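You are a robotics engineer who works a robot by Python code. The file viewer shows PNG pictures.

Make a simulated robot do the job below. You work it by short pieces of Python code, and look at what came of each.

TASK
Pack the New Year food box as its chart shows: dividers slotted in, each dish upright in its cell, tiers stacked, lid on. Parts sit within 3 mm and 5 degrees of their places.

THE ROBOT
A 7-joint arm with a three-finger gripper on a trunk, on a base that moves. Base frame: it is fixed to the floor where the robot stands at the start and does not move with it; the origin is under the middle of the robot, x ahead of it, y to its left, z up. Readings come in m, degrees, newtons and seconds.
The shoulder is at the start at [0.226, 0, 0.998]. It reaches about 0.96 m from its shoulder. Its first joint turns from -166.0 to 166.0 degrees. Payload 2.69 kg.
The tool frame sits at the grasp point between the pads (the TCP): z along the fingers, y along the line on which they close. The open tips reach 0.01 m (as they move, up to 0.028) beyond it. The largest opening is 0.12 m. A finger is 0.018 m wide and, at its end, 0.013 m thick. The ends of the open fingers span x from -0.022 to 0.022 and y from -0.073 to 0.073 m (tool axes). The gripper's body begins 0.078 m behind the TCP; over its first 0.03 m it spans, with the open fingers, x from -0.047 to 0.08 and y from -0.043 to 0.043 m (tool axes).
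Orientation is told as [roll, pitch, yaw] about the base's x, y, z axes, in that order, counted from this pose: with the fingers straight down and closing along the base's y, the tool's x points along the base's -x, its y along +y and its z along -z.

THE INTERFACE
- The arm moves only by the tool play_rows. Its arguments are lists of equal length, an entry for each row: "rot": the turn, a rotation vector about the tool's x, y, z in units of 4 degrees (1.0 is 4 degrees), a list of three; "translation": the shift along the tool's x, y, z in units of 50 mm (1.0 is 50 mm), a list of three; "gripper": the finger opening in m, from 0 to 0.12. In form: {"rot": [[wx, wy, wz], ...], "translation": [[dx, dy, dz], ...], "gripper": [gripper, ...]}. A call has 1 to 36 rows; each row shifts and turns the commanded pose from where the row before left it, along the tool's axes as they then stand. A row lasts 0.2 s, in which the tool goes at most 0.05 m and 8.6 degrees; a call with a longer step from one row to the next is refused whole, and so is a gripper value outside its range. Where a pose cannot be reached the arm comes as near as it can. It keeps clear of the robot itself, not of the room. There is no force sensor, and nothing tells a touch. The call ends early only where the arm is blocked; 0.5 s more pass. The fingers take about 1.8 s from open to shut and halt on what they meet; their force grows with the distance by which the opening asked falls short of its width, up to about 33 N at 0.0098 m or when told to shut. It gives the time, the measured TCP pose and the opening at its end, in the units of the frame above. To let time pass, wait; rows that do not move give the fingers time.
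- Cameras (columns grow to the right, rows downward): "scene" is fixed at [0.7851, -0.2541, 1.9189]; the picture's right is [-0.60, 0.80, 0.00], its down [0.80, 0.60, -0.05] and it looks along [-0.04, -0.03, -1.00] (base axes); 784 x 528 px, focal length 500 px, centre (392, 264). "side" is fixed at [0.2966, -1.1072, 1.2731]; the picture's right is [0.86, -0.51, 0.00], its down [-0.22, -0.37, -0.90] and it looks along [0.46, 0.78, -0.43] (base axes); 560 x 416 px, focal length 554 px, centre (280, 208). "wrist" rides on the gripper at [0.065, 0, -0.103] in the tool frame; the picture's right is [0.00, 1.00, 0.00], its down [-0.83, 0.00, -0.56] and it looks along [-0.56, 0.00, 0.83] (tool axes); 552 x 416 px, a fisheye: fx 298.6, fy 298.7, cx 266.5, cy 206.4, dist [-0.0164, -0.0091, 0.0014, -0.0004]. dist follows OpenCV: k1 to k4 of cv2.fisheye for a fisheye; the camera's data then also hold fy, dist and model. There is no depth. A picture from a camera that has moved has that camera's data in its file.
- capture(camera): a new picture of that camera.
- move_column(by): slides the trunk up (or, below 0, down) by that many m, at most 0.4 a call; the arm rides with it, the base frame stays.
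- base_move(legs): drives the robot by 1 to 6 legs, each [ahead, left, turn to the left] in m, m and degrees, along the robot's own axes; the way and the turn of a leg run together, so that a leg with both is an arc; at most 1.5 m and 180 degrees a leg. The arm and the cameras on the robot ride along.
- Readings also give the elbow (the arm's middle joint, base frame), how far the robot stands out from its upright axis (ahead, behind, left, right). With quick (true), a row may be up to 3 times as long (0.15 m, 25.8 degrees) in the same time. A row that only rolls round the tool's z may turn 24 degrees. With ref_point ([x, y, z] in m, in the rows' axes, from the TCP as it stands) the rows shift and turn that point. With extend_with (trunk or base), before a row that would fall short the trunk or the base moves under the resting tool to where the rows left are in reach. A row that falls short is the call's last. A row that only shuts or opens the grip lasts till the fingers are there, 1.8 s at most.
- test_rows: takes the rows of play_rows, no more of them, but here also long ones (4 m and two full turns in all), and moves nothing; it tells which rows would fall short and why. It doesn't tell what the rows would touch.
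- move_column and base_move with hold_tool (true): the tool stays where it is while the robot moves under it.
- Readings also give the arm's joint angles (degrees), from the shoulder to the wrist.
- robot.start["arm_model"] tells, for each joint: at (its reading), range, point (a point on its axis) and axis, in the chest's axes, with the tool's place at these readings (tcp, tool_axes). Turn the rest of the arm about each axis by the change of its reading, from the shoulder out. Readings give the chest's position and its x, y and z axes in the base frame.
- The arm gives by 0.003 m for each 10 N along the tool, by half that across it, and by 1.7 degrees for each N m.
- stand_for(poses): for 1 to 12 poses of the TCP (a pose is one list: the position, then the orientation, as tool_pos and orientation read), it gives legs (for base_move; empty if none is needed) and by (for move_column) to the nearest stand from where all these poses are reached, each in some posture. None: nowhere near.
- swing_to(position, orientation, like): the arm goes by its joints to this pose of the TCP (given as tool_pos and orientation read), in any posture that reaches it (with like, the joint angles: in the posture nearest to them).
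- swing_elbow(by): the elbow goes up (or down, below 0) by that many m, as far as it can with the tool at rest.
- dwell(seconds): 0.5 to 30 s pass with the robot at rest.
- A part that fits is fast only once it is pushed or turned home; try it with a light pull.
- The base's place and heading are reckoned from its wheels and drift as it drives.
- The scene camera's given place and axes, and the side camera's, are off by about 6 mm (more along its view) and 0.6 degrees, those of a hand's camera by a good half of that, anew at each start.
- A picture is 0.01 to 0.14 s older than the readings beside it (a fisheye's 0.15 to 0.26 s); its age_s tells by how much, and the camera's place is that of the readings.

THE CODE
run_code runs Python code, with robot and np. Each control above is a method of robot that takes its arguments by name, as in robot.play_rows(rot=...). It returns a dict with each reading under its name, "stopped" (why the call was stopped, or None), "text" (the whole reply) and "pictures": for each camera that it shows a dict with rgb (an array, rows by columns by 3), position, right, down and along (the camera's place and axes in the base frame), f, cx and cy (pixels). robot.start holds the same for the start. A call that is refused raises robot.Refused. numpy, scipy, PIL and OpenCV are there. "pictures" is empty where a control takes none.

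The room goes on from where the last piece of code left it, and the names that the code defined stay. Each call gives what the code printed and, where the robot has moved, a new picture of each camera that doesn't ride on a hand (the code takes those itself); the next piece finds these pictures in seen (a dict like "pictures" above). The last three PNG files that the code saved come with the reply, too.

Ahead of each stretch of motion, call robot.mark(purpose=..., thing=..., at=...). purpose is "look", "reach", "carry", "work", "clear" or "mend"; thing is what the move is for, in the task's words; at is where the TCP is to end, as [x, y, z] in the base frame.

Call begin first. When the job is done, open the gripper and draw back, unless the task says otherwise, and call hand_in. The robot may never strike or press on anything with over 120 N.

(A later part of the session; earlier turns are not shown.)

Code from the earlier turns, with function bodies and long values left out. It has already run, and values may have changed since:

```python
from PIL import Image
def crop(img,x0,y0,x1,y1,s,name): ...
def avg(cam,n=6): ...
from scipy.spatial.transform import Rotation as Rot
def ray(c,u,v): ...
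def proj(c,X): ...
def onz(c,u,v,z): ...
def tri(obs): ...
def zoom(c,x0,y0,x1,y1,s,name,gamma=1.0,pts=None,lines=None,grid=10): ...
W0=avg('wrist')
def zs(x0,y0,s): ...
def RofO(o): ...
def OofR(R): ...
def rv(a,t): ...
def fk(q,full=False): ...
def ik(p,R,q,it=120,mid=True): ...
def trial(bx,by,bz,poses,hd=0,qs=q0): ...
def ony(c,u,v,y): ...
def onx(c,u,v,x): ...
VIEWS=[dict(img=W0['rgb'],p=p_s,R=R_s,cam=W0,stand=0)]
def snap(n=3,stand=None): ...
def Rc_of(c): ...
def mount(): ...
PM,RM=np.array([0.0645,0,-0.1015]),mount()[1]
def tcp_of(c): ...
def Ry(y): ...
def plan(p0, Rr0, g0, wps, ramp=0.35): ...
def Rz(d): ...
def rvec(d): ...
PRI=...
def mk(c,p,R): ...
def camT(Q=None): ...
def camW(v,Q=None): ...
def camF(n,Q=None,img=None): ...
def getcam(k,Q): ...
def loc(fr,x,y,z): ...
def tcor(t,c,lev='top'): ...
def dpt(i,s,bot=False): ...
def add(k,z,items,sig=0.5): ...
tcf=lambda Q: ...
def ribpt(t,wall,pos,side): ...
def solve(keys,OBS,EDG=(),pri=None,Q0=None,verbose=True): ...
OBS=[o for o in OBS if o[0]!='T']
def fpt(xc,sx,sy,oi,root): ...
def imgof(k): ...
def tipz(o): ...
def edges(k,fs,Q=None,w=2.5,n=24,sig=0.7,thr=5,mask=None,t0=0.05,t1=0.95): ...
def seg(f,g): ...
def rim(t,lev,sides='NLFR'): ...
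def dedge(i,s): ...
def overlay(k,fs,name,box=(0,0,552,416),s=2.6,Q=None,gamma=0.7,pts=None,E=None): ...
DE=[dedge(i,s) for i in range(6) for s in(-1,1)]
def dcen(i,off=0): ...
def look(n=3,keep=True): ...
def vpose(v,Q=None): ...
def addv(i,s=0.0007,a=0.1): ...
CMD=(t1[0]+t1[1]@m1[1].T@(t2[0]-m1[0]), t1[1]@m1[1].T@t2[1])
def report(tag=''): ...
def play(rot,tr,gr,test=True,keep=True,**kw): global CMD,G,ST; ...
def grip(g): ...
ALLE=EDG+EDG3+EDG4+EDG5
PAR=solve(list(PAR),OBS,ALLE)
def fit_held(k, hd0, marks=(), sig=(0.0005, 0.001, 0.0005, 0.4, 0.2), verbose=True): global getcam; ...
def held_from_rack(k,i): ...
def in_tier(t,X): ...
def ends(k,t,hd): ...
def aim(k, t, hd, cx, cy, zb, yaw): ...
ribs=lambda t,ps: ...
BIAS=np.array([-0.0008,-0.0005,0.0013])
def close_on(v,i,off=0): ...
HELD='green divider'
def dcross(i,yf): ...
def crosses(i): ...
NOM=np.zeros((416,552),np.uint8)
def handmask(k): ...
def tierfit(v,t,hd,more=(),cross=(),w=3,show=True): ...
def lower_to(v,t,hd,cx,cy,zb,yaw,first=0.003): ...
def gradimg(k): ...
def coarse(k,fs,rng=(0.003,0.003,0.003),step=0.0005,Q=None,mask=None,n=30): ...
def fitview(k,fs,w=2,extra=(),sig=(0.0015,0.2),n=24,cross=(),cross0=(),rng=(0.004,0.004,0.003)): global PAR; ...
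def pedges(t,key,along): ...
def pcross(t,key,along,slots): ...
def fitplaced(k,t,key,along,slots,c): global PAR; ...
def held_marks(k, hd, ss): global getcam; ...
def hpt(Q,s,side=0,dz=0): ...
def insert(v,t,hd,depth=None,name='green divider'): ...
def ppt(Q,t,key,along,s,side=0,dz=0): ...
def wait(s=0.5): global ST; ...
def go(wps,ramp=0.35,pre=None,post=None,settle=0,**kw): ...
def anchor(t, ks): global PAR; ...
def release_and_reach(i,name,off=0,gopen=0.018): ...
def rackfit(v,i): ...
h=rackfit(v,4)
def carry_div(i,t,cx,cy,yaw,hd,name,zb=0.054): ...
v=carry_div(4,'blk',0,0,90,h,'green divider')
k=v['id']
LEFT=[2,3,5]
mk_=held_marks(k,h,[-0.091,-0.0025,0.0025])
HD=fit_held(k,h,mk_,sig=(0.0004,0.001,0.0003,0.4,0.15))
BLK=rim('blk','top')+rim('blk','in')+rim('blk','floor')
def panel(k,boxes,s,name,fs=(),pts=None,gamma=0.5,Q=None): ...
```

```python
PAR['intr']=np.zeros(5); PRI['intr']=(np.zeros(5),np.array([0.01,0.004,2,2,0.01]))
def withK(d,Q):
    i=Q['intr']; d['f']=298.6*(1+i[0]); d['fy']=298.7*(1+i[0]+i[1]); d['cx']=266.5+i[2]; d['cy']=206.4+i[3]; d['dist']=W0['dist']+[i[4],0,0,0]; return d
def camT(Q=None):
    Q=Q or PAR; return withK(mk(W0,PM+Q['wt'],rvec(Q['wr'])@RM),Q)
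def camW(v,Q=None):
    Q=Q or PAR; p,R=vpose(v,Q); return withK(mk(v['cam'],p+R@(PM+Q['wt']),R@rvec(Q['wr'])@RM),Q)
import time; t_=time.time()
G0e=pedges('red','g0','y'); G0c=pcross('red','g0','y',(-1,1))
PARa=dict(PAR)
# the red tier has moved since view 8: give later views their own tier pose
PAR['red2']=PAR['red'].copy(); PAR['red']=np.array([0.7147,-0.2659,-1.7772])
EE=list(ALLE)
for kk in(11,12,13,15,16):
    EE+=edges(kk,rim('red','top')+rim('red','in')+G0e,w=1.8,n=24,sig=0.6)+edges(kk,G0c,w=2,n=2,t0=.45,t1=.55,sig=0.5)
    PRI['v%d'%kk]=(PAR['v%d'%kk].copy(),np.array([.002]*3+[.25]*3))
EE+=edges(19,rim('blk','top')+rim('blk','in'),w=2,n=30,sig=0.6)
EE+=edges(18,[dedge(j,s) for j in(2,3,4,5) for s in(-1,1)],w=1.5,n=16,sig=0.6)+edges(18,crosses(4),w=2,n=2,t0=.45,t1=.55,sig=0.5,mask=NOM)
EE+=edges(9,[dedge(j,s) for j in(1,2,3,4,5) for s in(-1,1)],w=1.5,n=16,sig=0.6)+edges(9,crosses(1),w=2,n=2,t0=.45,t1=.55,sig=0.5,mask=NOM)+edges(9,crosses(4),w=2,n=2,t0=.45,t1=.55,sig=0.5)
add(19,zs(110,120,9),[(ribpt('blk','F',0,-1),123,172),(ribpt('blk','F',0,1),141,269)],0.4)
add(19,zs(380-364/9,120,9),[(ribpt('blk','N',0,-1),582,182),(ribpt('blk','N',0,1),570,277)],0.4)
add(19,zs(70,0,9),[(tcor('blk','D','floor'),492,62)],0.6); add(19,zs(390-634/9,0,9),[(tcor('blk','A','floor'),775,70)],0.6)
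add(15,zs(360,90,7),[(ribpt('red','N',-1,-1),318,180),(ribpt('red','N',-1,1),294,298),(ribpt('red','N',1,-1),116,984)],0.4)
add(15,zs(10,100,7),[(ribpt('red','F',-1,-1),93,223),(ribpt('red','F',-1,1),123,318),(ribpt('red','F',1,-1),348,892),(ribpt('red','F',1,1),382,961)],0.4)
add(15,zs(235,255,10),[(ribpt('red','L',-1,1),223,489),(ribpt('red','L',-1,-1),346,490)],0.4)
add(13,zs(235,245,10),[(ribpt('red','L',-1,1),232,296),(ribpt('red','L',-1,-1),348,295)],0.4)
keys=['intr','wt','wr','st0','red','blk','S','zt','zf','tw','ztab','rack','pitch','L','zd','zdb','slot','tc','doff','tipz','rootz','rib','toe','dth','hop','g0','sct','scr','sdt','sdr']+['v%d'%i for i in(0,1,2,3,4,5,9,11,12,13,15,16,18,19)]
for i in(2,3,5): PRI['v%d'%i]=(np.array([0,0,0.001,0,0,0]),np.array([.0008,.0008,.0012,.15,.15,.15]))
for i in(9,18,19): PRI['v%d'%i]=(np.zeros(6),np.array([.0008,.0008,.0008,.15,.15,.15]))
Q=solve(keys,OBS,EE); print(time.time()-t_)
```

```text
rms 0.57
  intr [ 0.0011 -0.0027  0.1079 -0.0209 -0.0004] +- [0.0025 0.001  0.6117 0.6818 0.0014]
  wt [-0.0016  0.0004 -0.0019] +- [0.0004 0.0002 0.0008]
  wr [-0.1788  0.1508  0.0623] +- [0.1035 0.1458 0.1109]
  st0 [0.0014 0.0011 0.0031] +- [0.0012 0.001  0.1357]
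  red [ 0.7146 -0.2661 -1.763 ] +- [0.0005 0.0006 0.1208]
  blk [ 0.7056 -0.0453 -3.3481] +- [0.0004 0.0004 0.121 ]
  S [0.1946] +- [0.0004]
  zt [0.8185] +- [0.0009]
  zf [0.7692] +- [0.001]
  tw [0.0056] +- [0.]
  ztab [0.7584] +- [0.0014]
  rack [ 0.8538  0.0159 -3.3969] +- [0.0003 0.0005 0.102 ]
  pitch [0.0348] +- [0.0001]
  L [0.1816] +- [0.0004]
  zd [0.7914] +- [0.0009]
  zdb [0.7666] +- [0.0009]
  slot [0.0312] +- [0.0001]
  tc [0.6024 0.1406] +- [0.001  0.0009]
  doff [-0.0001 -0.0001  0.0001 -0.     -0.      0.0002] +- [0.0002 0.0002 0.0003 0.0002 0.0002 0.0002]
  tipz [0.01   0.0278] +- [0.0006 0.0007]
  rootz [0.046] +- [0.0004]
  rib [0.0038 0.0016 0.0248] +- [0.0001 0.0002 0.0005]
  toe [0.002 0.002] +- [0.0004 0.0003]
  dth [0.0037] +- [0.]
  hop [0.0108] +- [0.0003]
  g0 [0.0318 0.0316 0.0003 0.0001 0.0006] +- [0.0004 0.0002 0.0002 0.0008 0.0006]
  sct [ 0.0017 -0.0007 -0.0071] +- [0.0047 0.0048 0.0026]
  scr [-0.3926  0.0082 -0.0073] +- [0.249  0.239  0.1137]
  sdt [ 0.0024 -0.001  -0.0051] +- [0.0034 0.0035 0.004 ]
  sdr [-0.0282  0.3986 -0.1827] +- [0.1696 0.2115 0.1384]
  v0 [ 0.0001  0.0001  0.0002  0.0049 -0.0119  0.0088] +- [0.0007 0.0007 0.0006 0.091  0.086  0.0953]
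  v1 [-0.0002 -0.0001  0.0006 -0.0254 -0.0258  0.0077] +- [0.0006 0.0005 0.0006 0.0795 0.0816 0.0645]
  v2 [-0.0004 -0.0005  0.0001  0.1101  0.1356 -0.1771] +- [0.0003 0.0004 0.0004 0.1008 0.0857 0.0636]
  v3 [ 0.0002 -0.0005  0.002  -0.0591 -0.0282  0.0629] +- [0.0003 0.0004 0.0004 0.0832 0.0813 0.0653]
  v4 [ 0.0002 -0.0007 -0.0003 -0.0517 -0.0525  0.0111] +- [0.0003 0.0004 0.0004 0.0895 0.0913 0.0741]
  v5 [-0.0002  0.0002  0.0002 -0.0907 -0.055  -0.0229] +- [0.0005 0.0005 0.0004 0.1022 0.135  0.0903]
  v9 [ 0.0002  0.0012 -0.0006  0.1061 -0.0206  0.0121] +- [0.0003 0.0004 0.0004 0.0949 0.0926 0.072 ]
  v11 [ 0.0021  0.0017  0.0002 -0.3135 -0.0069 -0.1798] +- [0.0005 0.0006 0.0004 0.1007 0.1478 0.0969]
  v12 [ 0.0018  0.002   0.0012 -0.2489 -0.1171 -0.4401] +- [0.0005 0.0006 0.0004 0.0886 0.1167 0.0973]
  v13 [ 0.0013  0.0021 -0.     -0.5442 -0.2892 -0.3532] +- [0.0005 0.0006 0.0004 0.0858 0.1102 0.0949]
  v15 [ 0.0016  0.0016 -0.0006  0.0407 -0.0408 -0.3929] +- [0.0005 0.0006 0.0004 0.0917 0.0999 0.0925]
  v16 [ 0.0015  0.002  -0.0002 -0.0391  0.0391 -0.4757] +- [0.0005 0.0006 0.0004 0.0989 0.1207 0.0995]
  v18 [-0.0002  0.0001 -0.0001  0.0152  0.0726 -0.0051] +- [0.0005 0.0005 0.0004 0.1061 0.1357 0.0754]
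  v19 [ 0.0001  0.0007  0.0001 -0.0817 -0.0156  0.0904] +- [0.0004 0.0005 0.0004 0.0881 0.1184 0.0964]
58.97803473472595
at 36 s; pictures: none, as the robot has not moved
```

```python
PAR=dict(Q); PAR['red']=PAR.pop('red2')+(Q['red']-np.array([0.7147,-0.2659,-1.7772]))
BIAS=np.array([-0.001,-0.0008,0.001])
h=held_from_rack(18,4); h[1]=-0.0003
mk_=held_marks(19,h,[-0.0908,-0.0025,0.0025]); HD=fit_held(19,h,mk_,sig=(0.0004,0.001,0.0003,0.4,0.15))
ends(19,'blk',HD)
def lower_to(v,t,hd,cx,cy,zb,yaw,first=0.001):
    pc,Rc=aim(v['id'],t,hd,cx,cy,zb,yaw)
    return go([dict(p=[pc[0],pc[1],CMD[0][2]-first],R=Rc,v=0.01,r=0.0005),dict(p=[pc[0],pc[1],CMD[0][2]-0.008],v=0.025,r=0.001),dict(p=pc,v=0.05)],settle=3)
v=lower_to(VIEWS[19],'blk',HD,0,0,0.027,90); k=v['id']
print(held_marks(k,HD,[-0.0908,-0.0025,0.0025]),mk_)
E=tierfit(v,'blk',HD,w=2)
overlay(k,BLK,'a.png',(0,0,552,340),2.2,pts=ribs('blk',(0,)),gamma=0.5)
panel(k,[(85,130,135,190),(400,130,450,190),(235,255,295,320)],8,'b.png',pts=ribs('blk',(0,)))
```

```text
held [-0.22 -0.27 10.68] [0.1  0.08]
bottom ends in tier mm [[-0.74, 90.23, 53.5], [-0.49, -91.36, 53.76]] tool [-0.11  0.17 86.84] pose-cmd [-1.54 -1.25  0.59]
[9 rows] t 37.9 cmd [ 0.7069 -0.0443  0.8313] [ 0.11  0.03 86.69] cam-cmd [-2.  -1.2  3.2] [ 0.11 -0.05 -0.1 ] read-cmd [-1.4 -0.5  1. ] open 0.0042 q [-59  99  82 132  78  90  21] 
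[(-0.0025, array([264.05252766, 183.18862014])), (0.0025, array([264.06866284, 172.52277445]))] [(-0.0908, array([263.8219696 , 309.56531075])), (-0.0025, array([263.96584076, 187.51660386])), (0.0025, array([263.99326769, 176.83881652]))]
view 20 [ 0.58  0.05 -1.68] [-0.03 -0.18  0.16] n 175 rms 0.42
bottom ends in tier mm [[0.22, 91.01, 28.17], [0.22, -90.58, 27.7]] tool [-0.12 -0.07 86.75] pose-cmd [-1.38 -1.13  1.52]
at 38 s; pictures: scene, side, a.png, b.png
```

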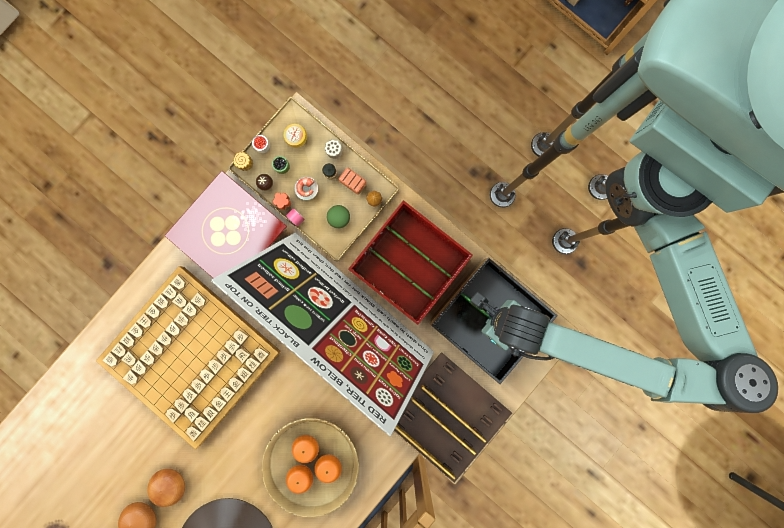

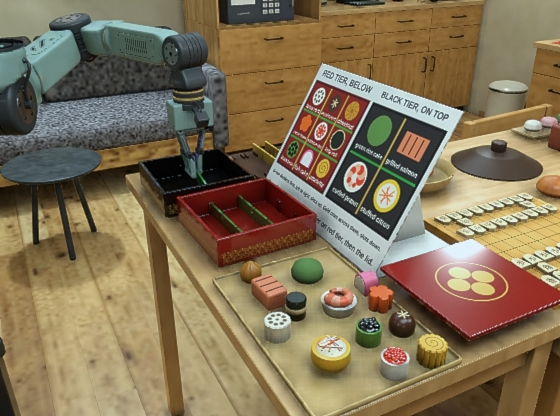

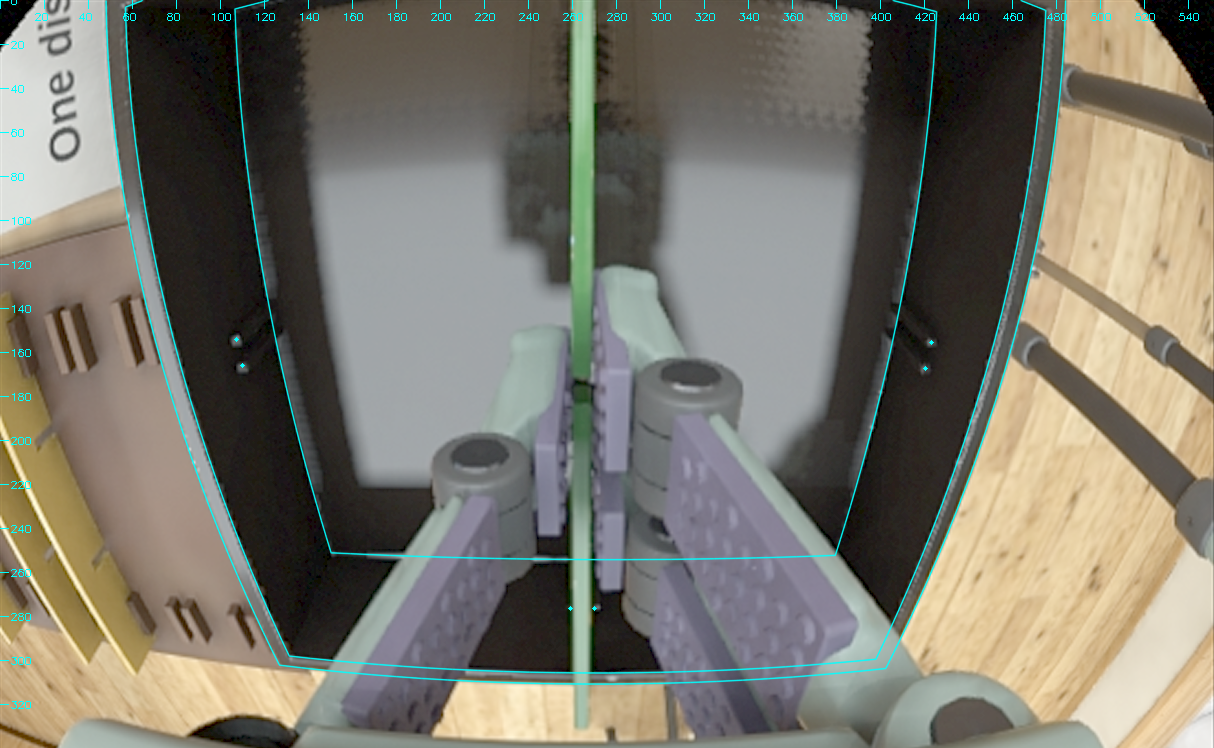

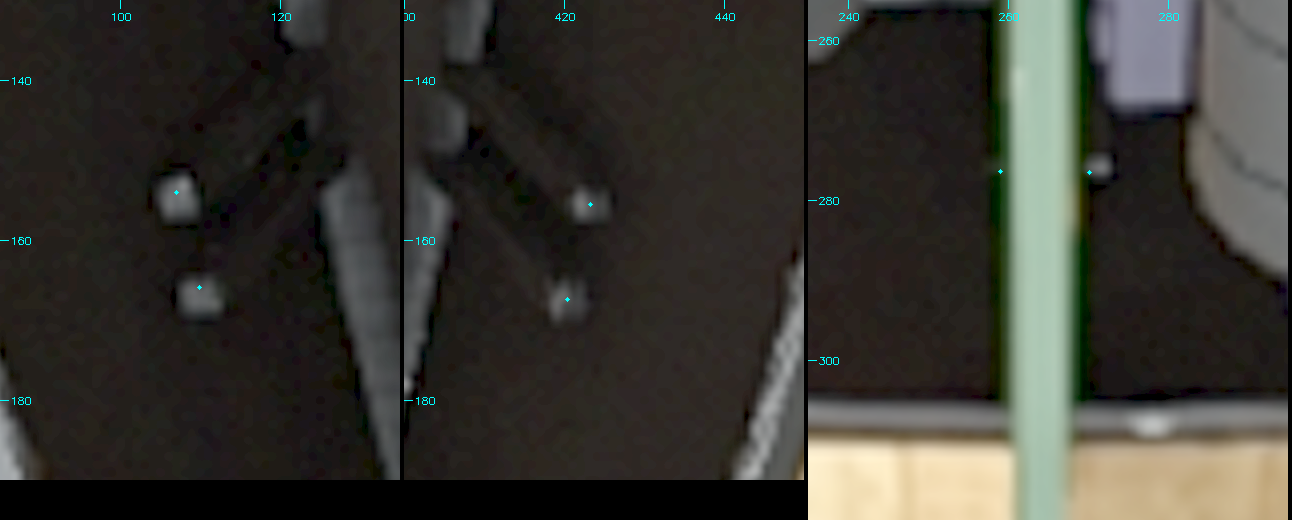

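```python
panel(k,[(240,160,290,200),(240,295,290,340)],10,'a.png',gamma=0.7)
sd=avg('side',4); zoom(sd,135,130,260,215,9,'b.png',0.6)
sc=avg('scene',4); zoom(sc,425,250,565,390,8,'c.png',0.6)
```

```text
at 38 s; pictures: a.png, b.png, c.png
```

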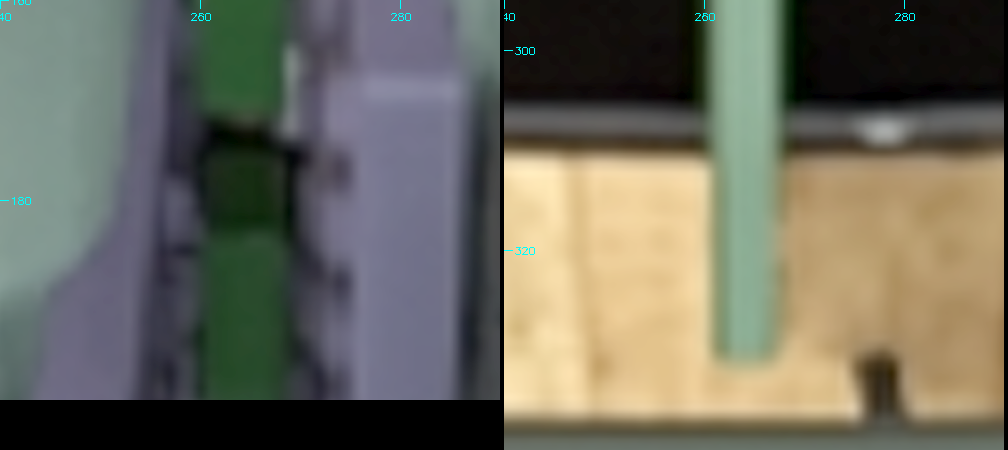

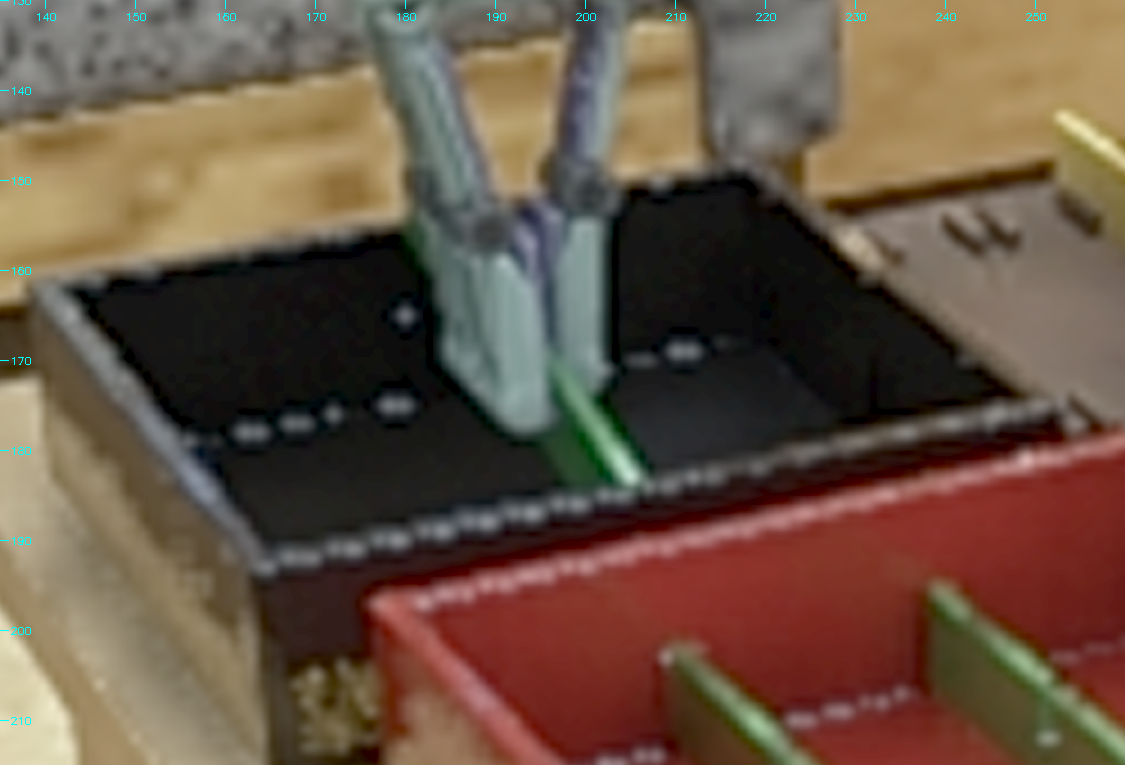

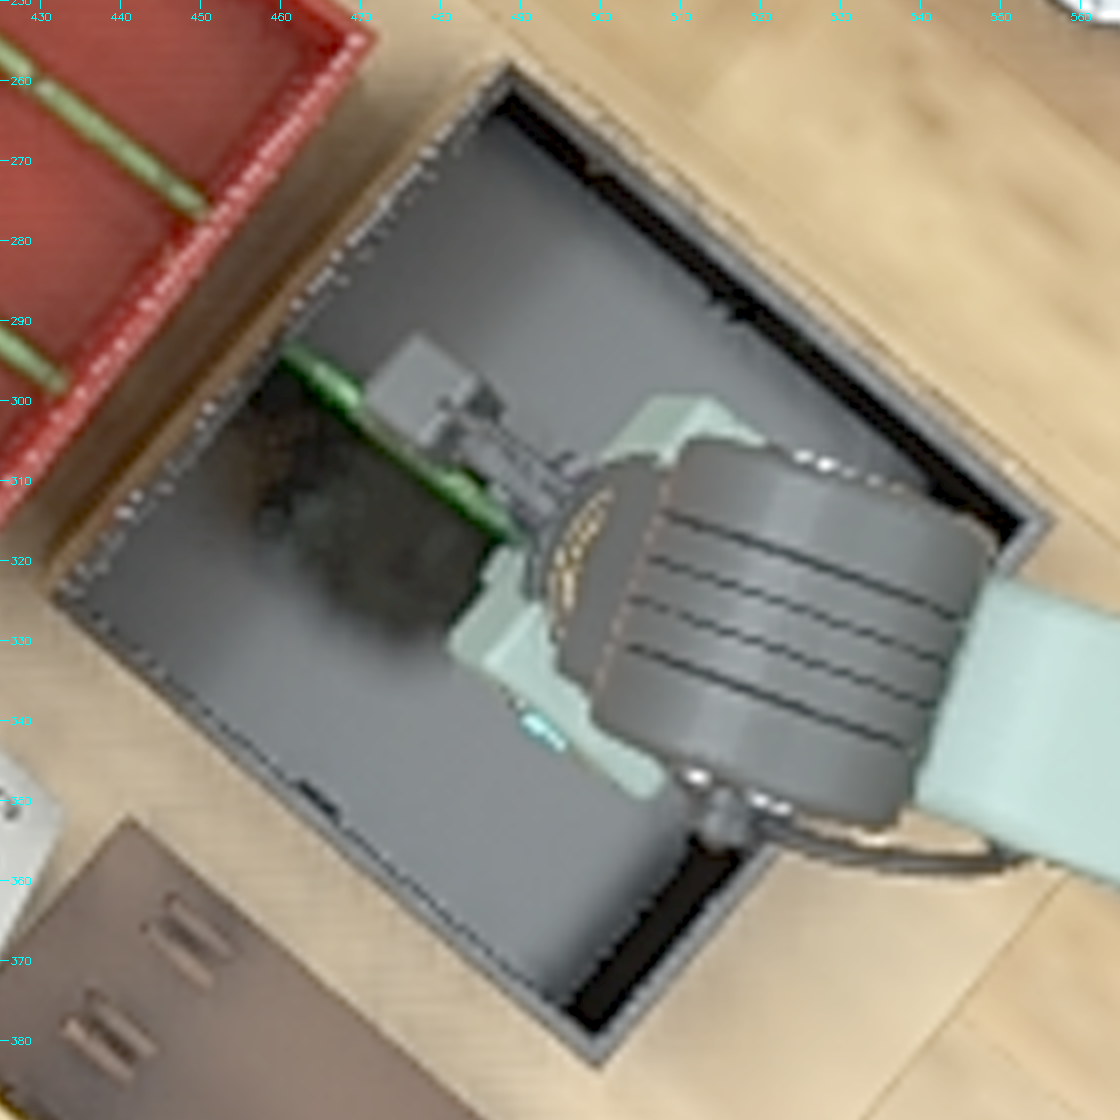

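```python
def corners(k,t,hd):
    p,R=vpose(VIEWS[k]); Q=dict(PAR,hd=hd); L=PAR['L'][0]/2
    for n,s,dz in(('far top',-L,0),('far bot',-L,.025),('cam top',L,0),('cam bot',L,.025)): print('  ',n,(in_tier(t,p+R@hpt(Q,s,0,dz))*1000).round(1),end='')
    print()
mk2=[(-0.0908,np.array([264.0,331.0])),(-0.0025,np.array([264.05,183.2])),(0.0025,np.array([264.07,172.5]))]
for z in(0.009,0.011,0.013,0.015):
    h2=fit_held(k,[0.002,-0.0003,z,0.1,12],mk2,sig=(0.005,0.001,0.00002,0.4,8)); corners(k,'blk',h2)
```

```text
held [ 2.79 -0.21  9.  ] [ 0.07 11.28]
   far top [ 0.  86.2 72.5]   far bot [ 0.1 91.1 48. ]   cam top [  0.2 -91.9  36.8]   cam bot [  0.2 -87.   12.2]
held [ 1.73 -0.22 11.  ] [ 0.07 12.25]
   far top [ 0.  86.9 72. ]   far bot [ 0.1 92.2 47.6]   cam top [  0.2 -90.5  33.2]   cam bot [  0.3 -85.2   8.8]
held [ 0.66 -0.23 13.  ] [ 0.07 13.25]
   far top [ 0.  87.6 71.5]   far bot [ 0.1 93.4 47.2]   cam top [  0.2 -89.1  29.7]   cam bot [  0.3 -83.3   5.4]
held [-0.4  -0.24 15.  ] [ 0.06 14.27]
   far top [ 0.  88.3 71.1]   far bot [ 0.1 94.5 46.9]   cam top [  0.3 -87.6  26.1]   cam bot [  0.3 -81.4   1.9]
at 38 s; pictures: none, as the robot has not moved
```

```python
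HD=fit_held(k,[0.002,-0.0003,0.010,0.1,12],mk2,sig=(0.005,0.001,0.00002,0.4,8)); corners(k,'blk',HD)
p,R=CMD; robot.mark(purpose='mend',thing='green divider',at=[0.707,-0.044,0.833])
p3,R3=aim(k,'blk',HD,0,-0.0002,0.038,105); p4,R4=aim(k,'blk',HD,0,-0.0002,0.029,90); print(p3,OofR(R3),p4,OofR(R4))
v=go([dict(p=p+[0,0,0.016],v=0.04,r=0.002),dict(p=p+[0,0,0.019],R=Rz(15)@R,v=0.02,r=0.002),dict(p=p3,R=R3,v=0.02,r=0.002),dict(p=p4,R=R4,v=0.012)],settle=3); k=v['id']
E=tierfit(v,'blk',HD,w=2); corners(k,'blk',HD)
overlay(k,BLK,'a.png',(0,0,552,340),2.2,pts=ribs('blk',(0,)),gamma=0.5)
panel(k,[(240,160,290,200),(235,270,295,340)],8,'b.png',pts=ribs('blk',(0,)),gamma=0.6)
```

```text
held [ 2.26 -0.21 10.  ] [ 0.07 11.76]
   far top [ 0.  86.5 72.2]   far bot [ 0.1 91.7 47.8]   cam top [  0.2 -91.2  35. ]   cam bot [  0.3 -86.1  10.5]
[ 0.70592942 -0.0402883   0.84000293] [  0.23044632  11.85921371 101.65488252] [ 0.70703228 -0.04015316  0.83100293] [ 0.23044632 11.85921371 86.65488252]
[15 rows] t 41.0 cmd [ 0.707  -0.0402  0.831 ] [ 0.23 11.86 86.65] cam-cmd [-2.3 -0.6  1.4] [-0.12  0.19  0.06] read-cmd [-1.3 -2.6  0.3] open 0.0042 q [-67  92  80 131  76  85  28] 
view 21 [ 0.93 -1.31 -0.6 ] [-0.15 -0.21 -0.01] n 159 rms 0.42
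bottom ends in tier mm [[0.05, 89.64, 27.75], [-0.15, -91.95, 28.9]] tool [ 0.2  12.13 86.7 ] pose-cmd [-1.36 -1.87  0.81]
   far top [ 0.1 89.8 52.7]   far bot [ 0.  89.6 27.7]   cam top [ -0.1 -91.8  53.9]   cam bot [ -0.2 -91.9  28.9]
at 41 s; pictures: scene, side, a.png, b.png
```

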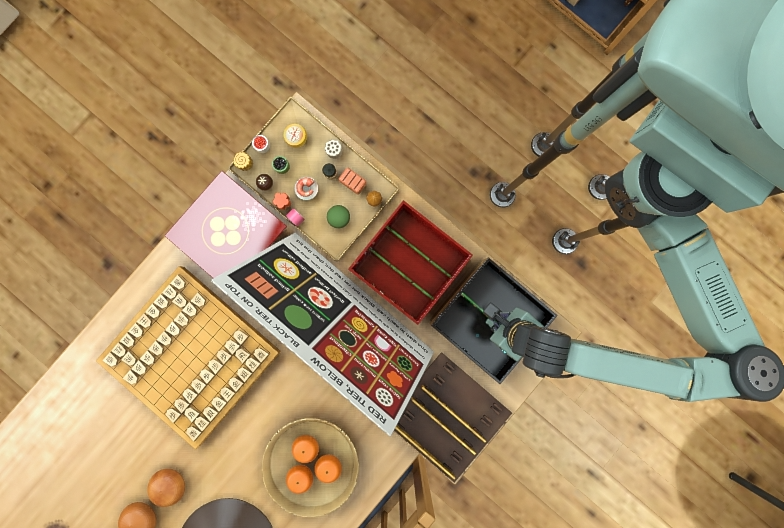

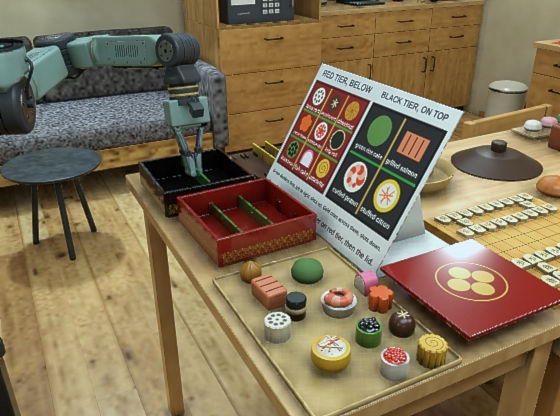

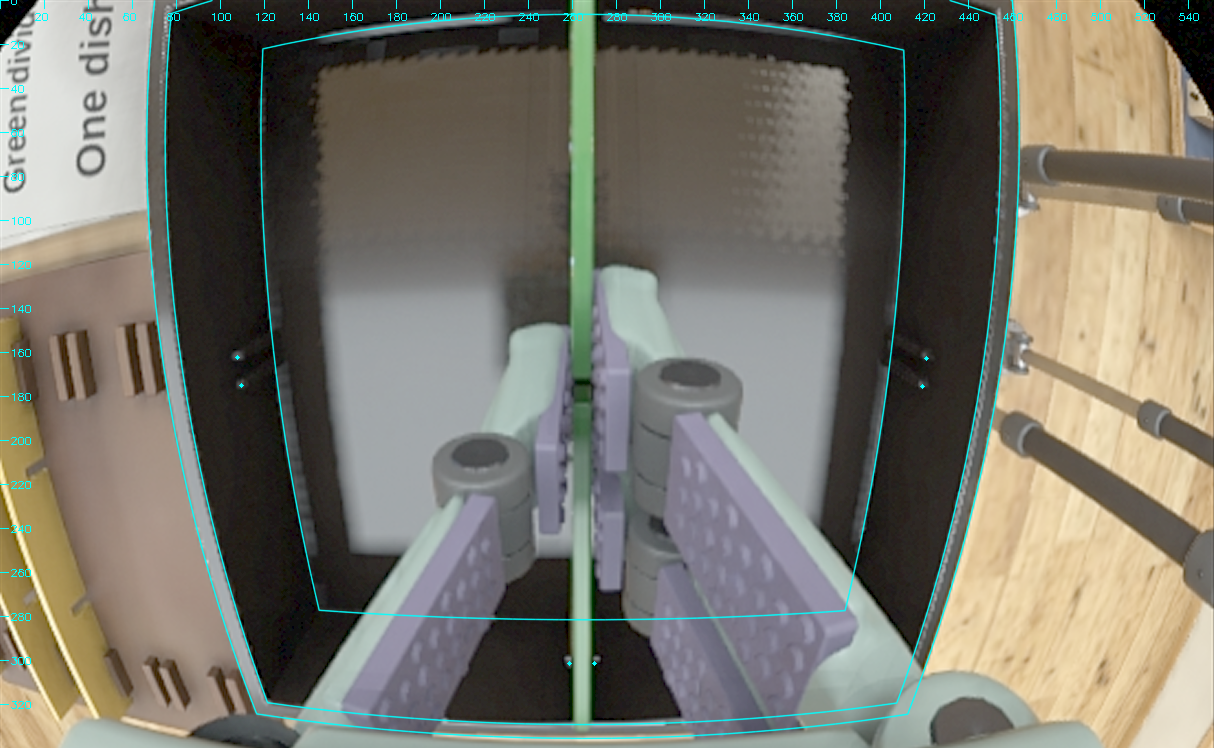

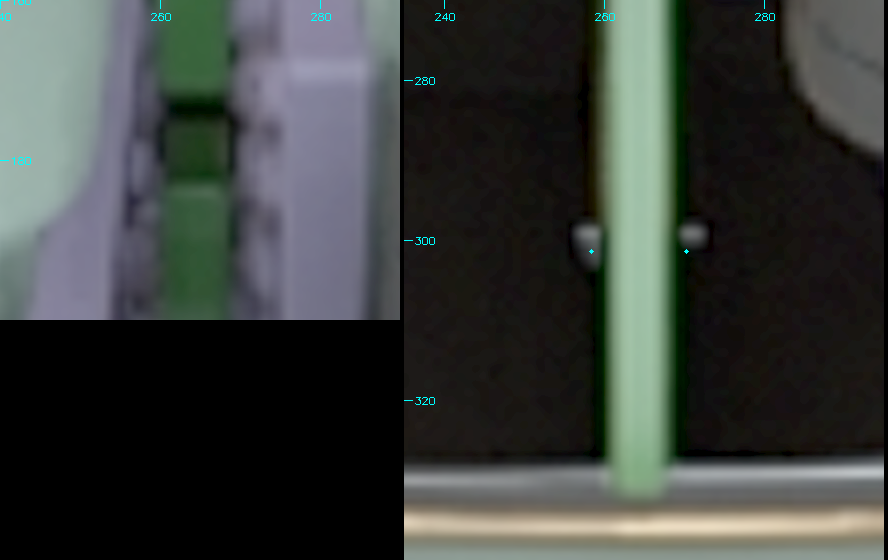

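```python
def insert(v,t,hd,name,d3=(0,0),extra=0.0003):
    p=CMD[0]; pp,R=vpose(v); zb=in_tier(t,pp+R@hpt(dict(PAR,hd=hd),0,0,0.025))[2]; d=zb+extra
    robot.mark(purpose='work',thing=name,at=(p-[0,0,d]).tolist())
    return go([dict(p=p+[d3[0],d3[1],-0.002],v=0.01,r=0.0005),dict(p=p+[d3[0],d3[1],-0.008],v=0.02,r=0.001),dict(p=p+[d3[0],d3[1],-d],v=0.04)],settle=3)
v=insert(v,'blk',HD,'green divider',(0,0.0004)); k=v['id']
E=tierfit(v,'blk',HD,w=2); corners(k,'blk',HD)
overlay(k,BLK,'a.png',(0,0,552,340),2.2,pts=ribs('blk',(0,)),gamma=0.5)
panel(k,[(240,160,290,200),(235,280,295,345),(60,150,120,210),(420,150,480,210)],6,'b.png',pts=ribs('blk',(0,)),gamma=0.5)
```

```text
[10 rows] t 43.1 cmd [ 0.707  -0.0398  0.8024] [ 0.23 11.86 86.65] cam-cmd [-1.3 -2.8  1.3] [-0.06  0.14  0.08] read-cmd [-1.5 -1.7  1.3] open 0.0042 q [-67  91  84 132  80  84  28] 
view 22 [-0.02  1.03  0.43] [-0.09 -0.21  0.02] n 140 rms 0.43
bottom ends in tier mm [[0.01, 90.18, 0.21], [-0.03, -91.41, 0.96]] tool [ 0.15 12.   86.74] pose-cmd [-1.33 -1.82  1.71]
   far top [ 0.1 90.3 25.2]   far bot [ 0.  90.2  0.2]   cam top [  0.  -91.3  26. ]   cam bot [ -0.  -91.4   1. ]
at 43 s; pictures: scene, side, a.png, b.png
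```

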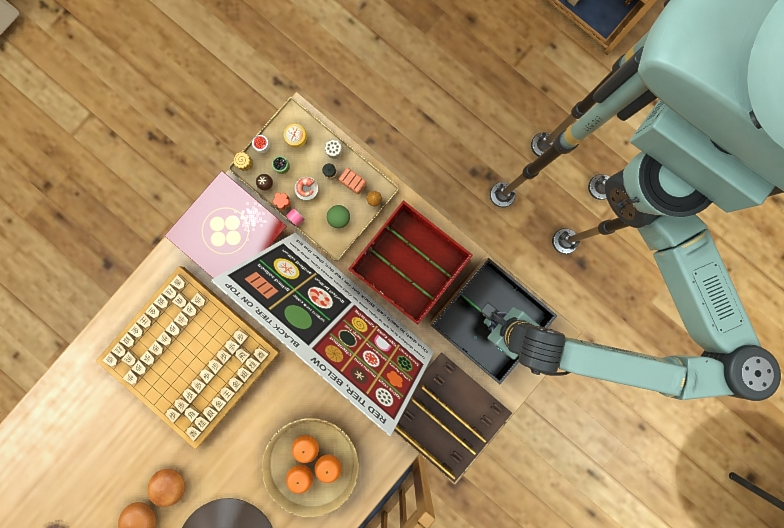

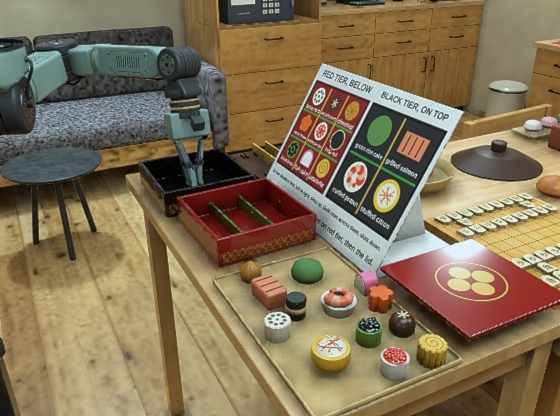

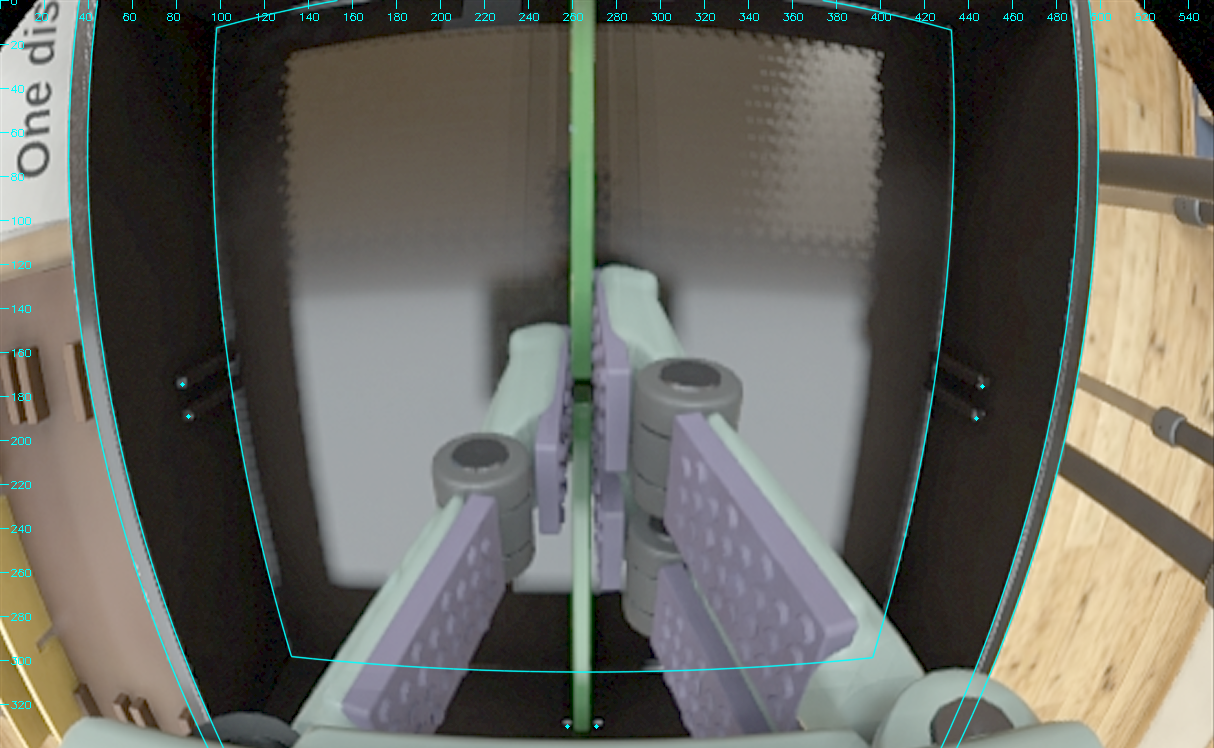

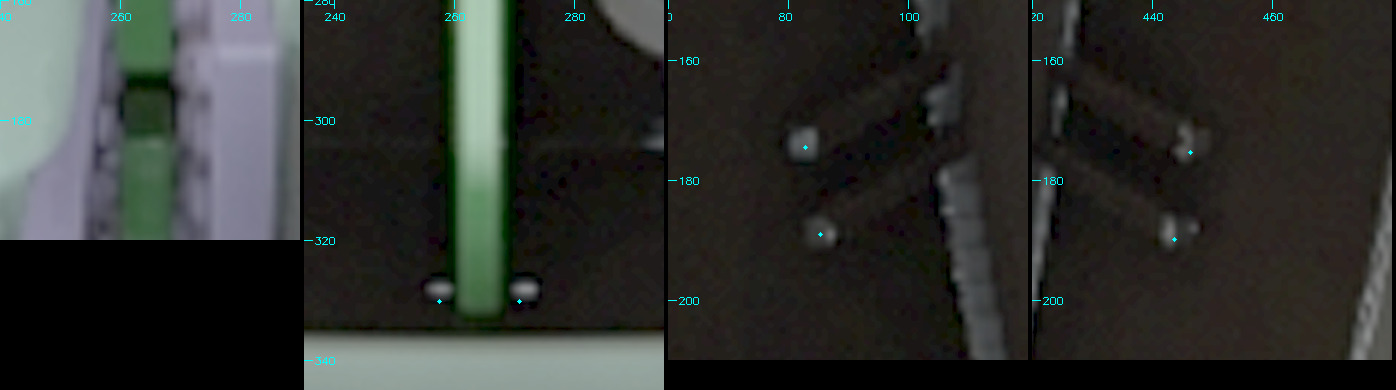

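```python
anchor('blk',[19,20,21,22])
PAR['g2']=np.array([0,0,-0.0002,0.0002,0.0002]); PRI['g2']=(np.zeros(5),np.array([.001]*5))
zoom(VIEWS[18]['cam'],240,230,295,300,9,'b.png',0.6)
zoom(VIEWS[18]['cam'],180,0,350,70,6,'c.png',0.6)
v=release_and_reach(5,'gold divider',off=0.030); HELD='gold divider'
h=rackfit(v,5)
overlay(v['id'],[dedge(j,s) for j in LEFT for s in(-1,1)]+[c for j in LEFT for c in crosses(j)],'a.png',(0,0,552,340),2.6)
```

```text
blk [ 0.7056 -0.0453 -3.3481] -> [ 0.706  -0.0446 -3.4183]
[1 rows] t 43.9 cmd [ 0.707  -0.0398  0.8024] [ 0.23 11.86 86.65] cam-cmd [-1.1 -1.2  0.5] [-0.04  0.22  0.03] read-cmd [-0.5 -1.5  0.5] open 0.0179 q [-67  90  84 132  80  84  28] 
[17 rows] t 47.4 cmd [1.0303 0.0364 0.8015] [ 0.  -0.  86.6] cam-cmd [-0.5 -1.4  2.3] [ 0.09 -0.07  0.15] read-cmd [-1.3 -1.   3.4] open 0.0193 q [-29  94  91  53  86  91  70] 
view 24 [-1.06  0.09 -0.98] [-0.07  0.05 -0.06] n 68 rms 0.3
divider in tool [29.25 -0.48 11.38] [ 0.09 -0.02]
at 47 s; pictures: scene, side, b.png, c.png, a.png
```

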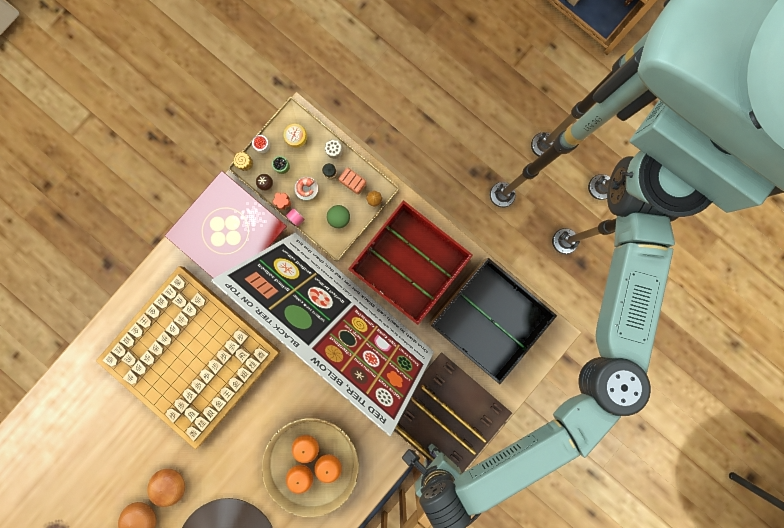

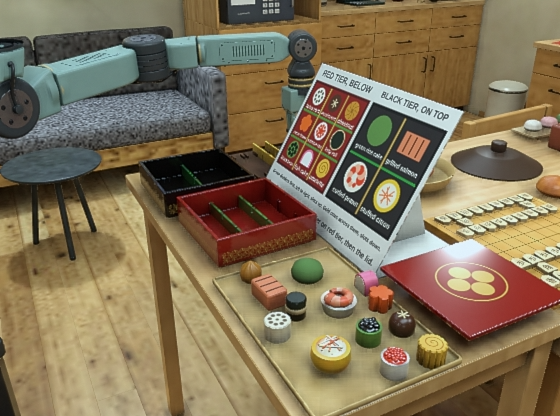

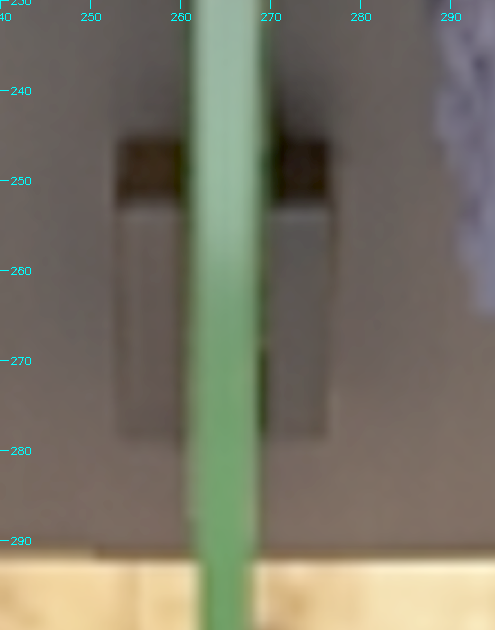

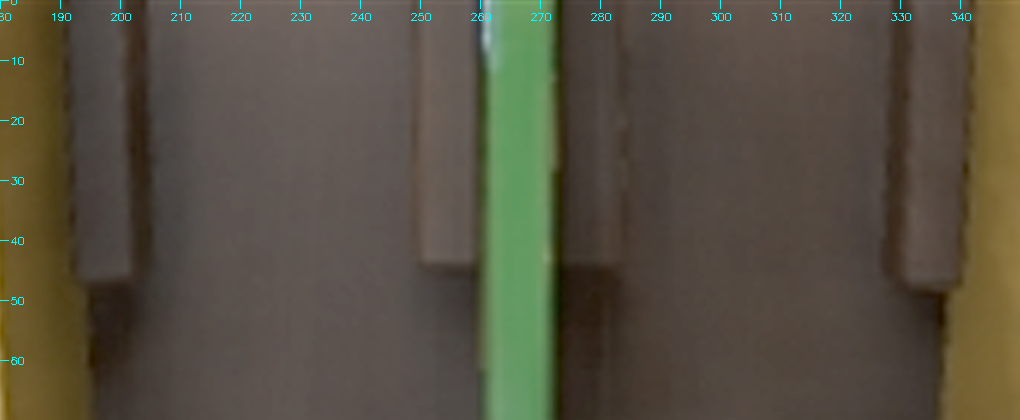

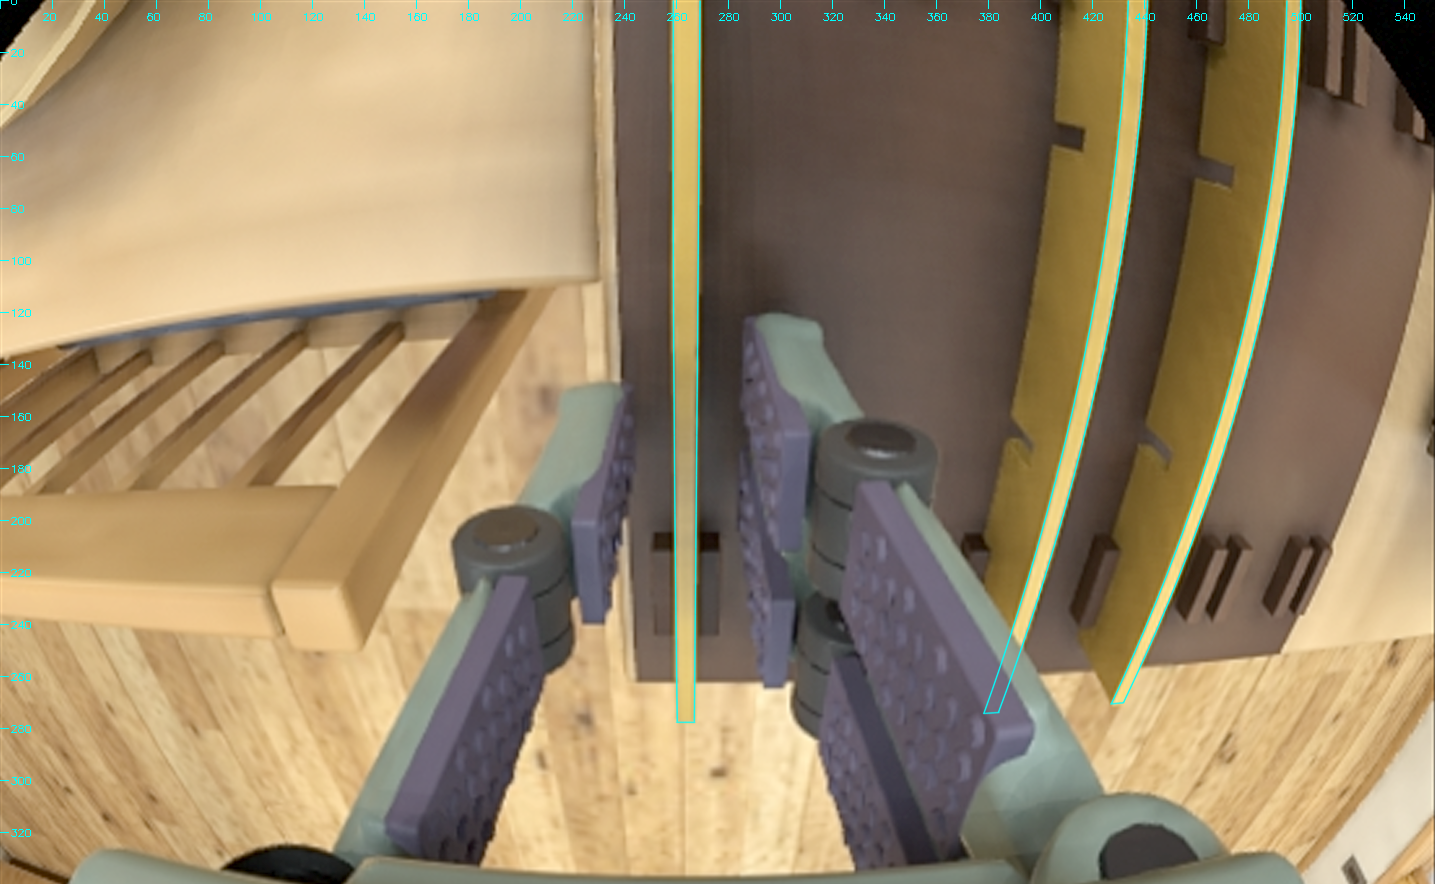

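```python
def divpose(t,hd,cx,cy,zb,yaw):
    Q=dict(PAR,hd=hd); Rd=rvec([0,0,hd[3]])@rvec([0,-hd[4],0]); Rw=Ry(PAR[t][2]+yaw)@Rd.T
    return loc(PAR[t],cx,cy,PAR['zf'][0]+zb)-Rw@hpt(Q,0,0,0.025)-BIAS,Rw
def carry_gold(t,cy,hd,psi=15):
    p=CMD[0]; p1,R1=divpose(t,hd,0,cy,0.075,psi+10); p2,R2=divpose(t,hd,0,cy,0.040,psi); p3,R3=divpose(t,hd,0,cy,0.034,4); p4,R4=divpose(t,hd,0,cy,0.029,0)
    robot.mark(purpose='carry',thing='gold divider',at=(p4-[0,0,0.029]).tolist())
    w=[dict(p=p+[0,0,0.02],v=0.10,r=0.004),dict(p=[p[0],p[1],0.885],r=0.03),dict(p=[0.82,p[1],0.885],r=0.05),
       dict(p=p1+[0,0,0.003],R=R1,r=0.015),dict(p=p2,R=R2,v=0.07,r=0.002),dict(p=p3,R=R3,v=0.015,r=0.001),dict(p=p4,R=R4,v=0.012)]
    return go(w,pre=0.0,settle=3)
h[1]=-0.0003;h[3]=0.08
v=carry_gold('blk',0,h); k=v['id']; LEFT=[2,3]
mk_=held_marks(k,h,[-0.0908]); print(mk_)
HD=fit_held(k,h,mk_,sig=(0.0004,0.001,0.0003,0.4,0.15))
G2=dict(more=pedges('blk','g2','y'),w=2)
E=tierfit(v,'blk',HD,**G2); corners(k,'blk',HD)
overlay(k,BLK+pedges('blk','g2','y'),'a.png',(0,0,552,340),2.5,pts=ribs('blk',(0,)),gamma=0.5)
panel(k,[(235,60,295,130),(235,220,295,290),(60,70,120,140),(410,70,470,140)],6,'b.png',pts=ribs('blk',(0,)),gamma=0.5)
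```

```text
[28 rows] t 53.8 cmd [ 0.7362 -0.0452  0.8336] [-0.   -0.02 -3.34] cam-cmd [-2.4 -2.4  1. ] [-0.1   0.16  0.18] read-cmd [-0.5 -2.1  0.7] open 0.0041 q [-56  95  80 126  80  95 113] 
[(-0.0908, array([263.92260834, 277.70633881]))]
held [29.28 -0.24 11.24] [ 0.07 -0.03]
view 25 [ 1.34  2.75 -0.57] [-0.59 -0.16 -0.25] n 225 rms 0.5
bottom ends in tier mm [[90.67, 0.7, 28.56], [-90.93, 0.9, 28.48]] tool [-0.69 -0.06 -3.41] pose-cmd [-1.05  0.34  0.39]
   far top [90.7  1.  53.6]   far bot [90.7  0.7 28.6]   cam top [-90.9   1.2  53.5]   cam bot [-90.9   0.9  28.5]
at 54 s; pictures: scene, side, a.png, b.png
```

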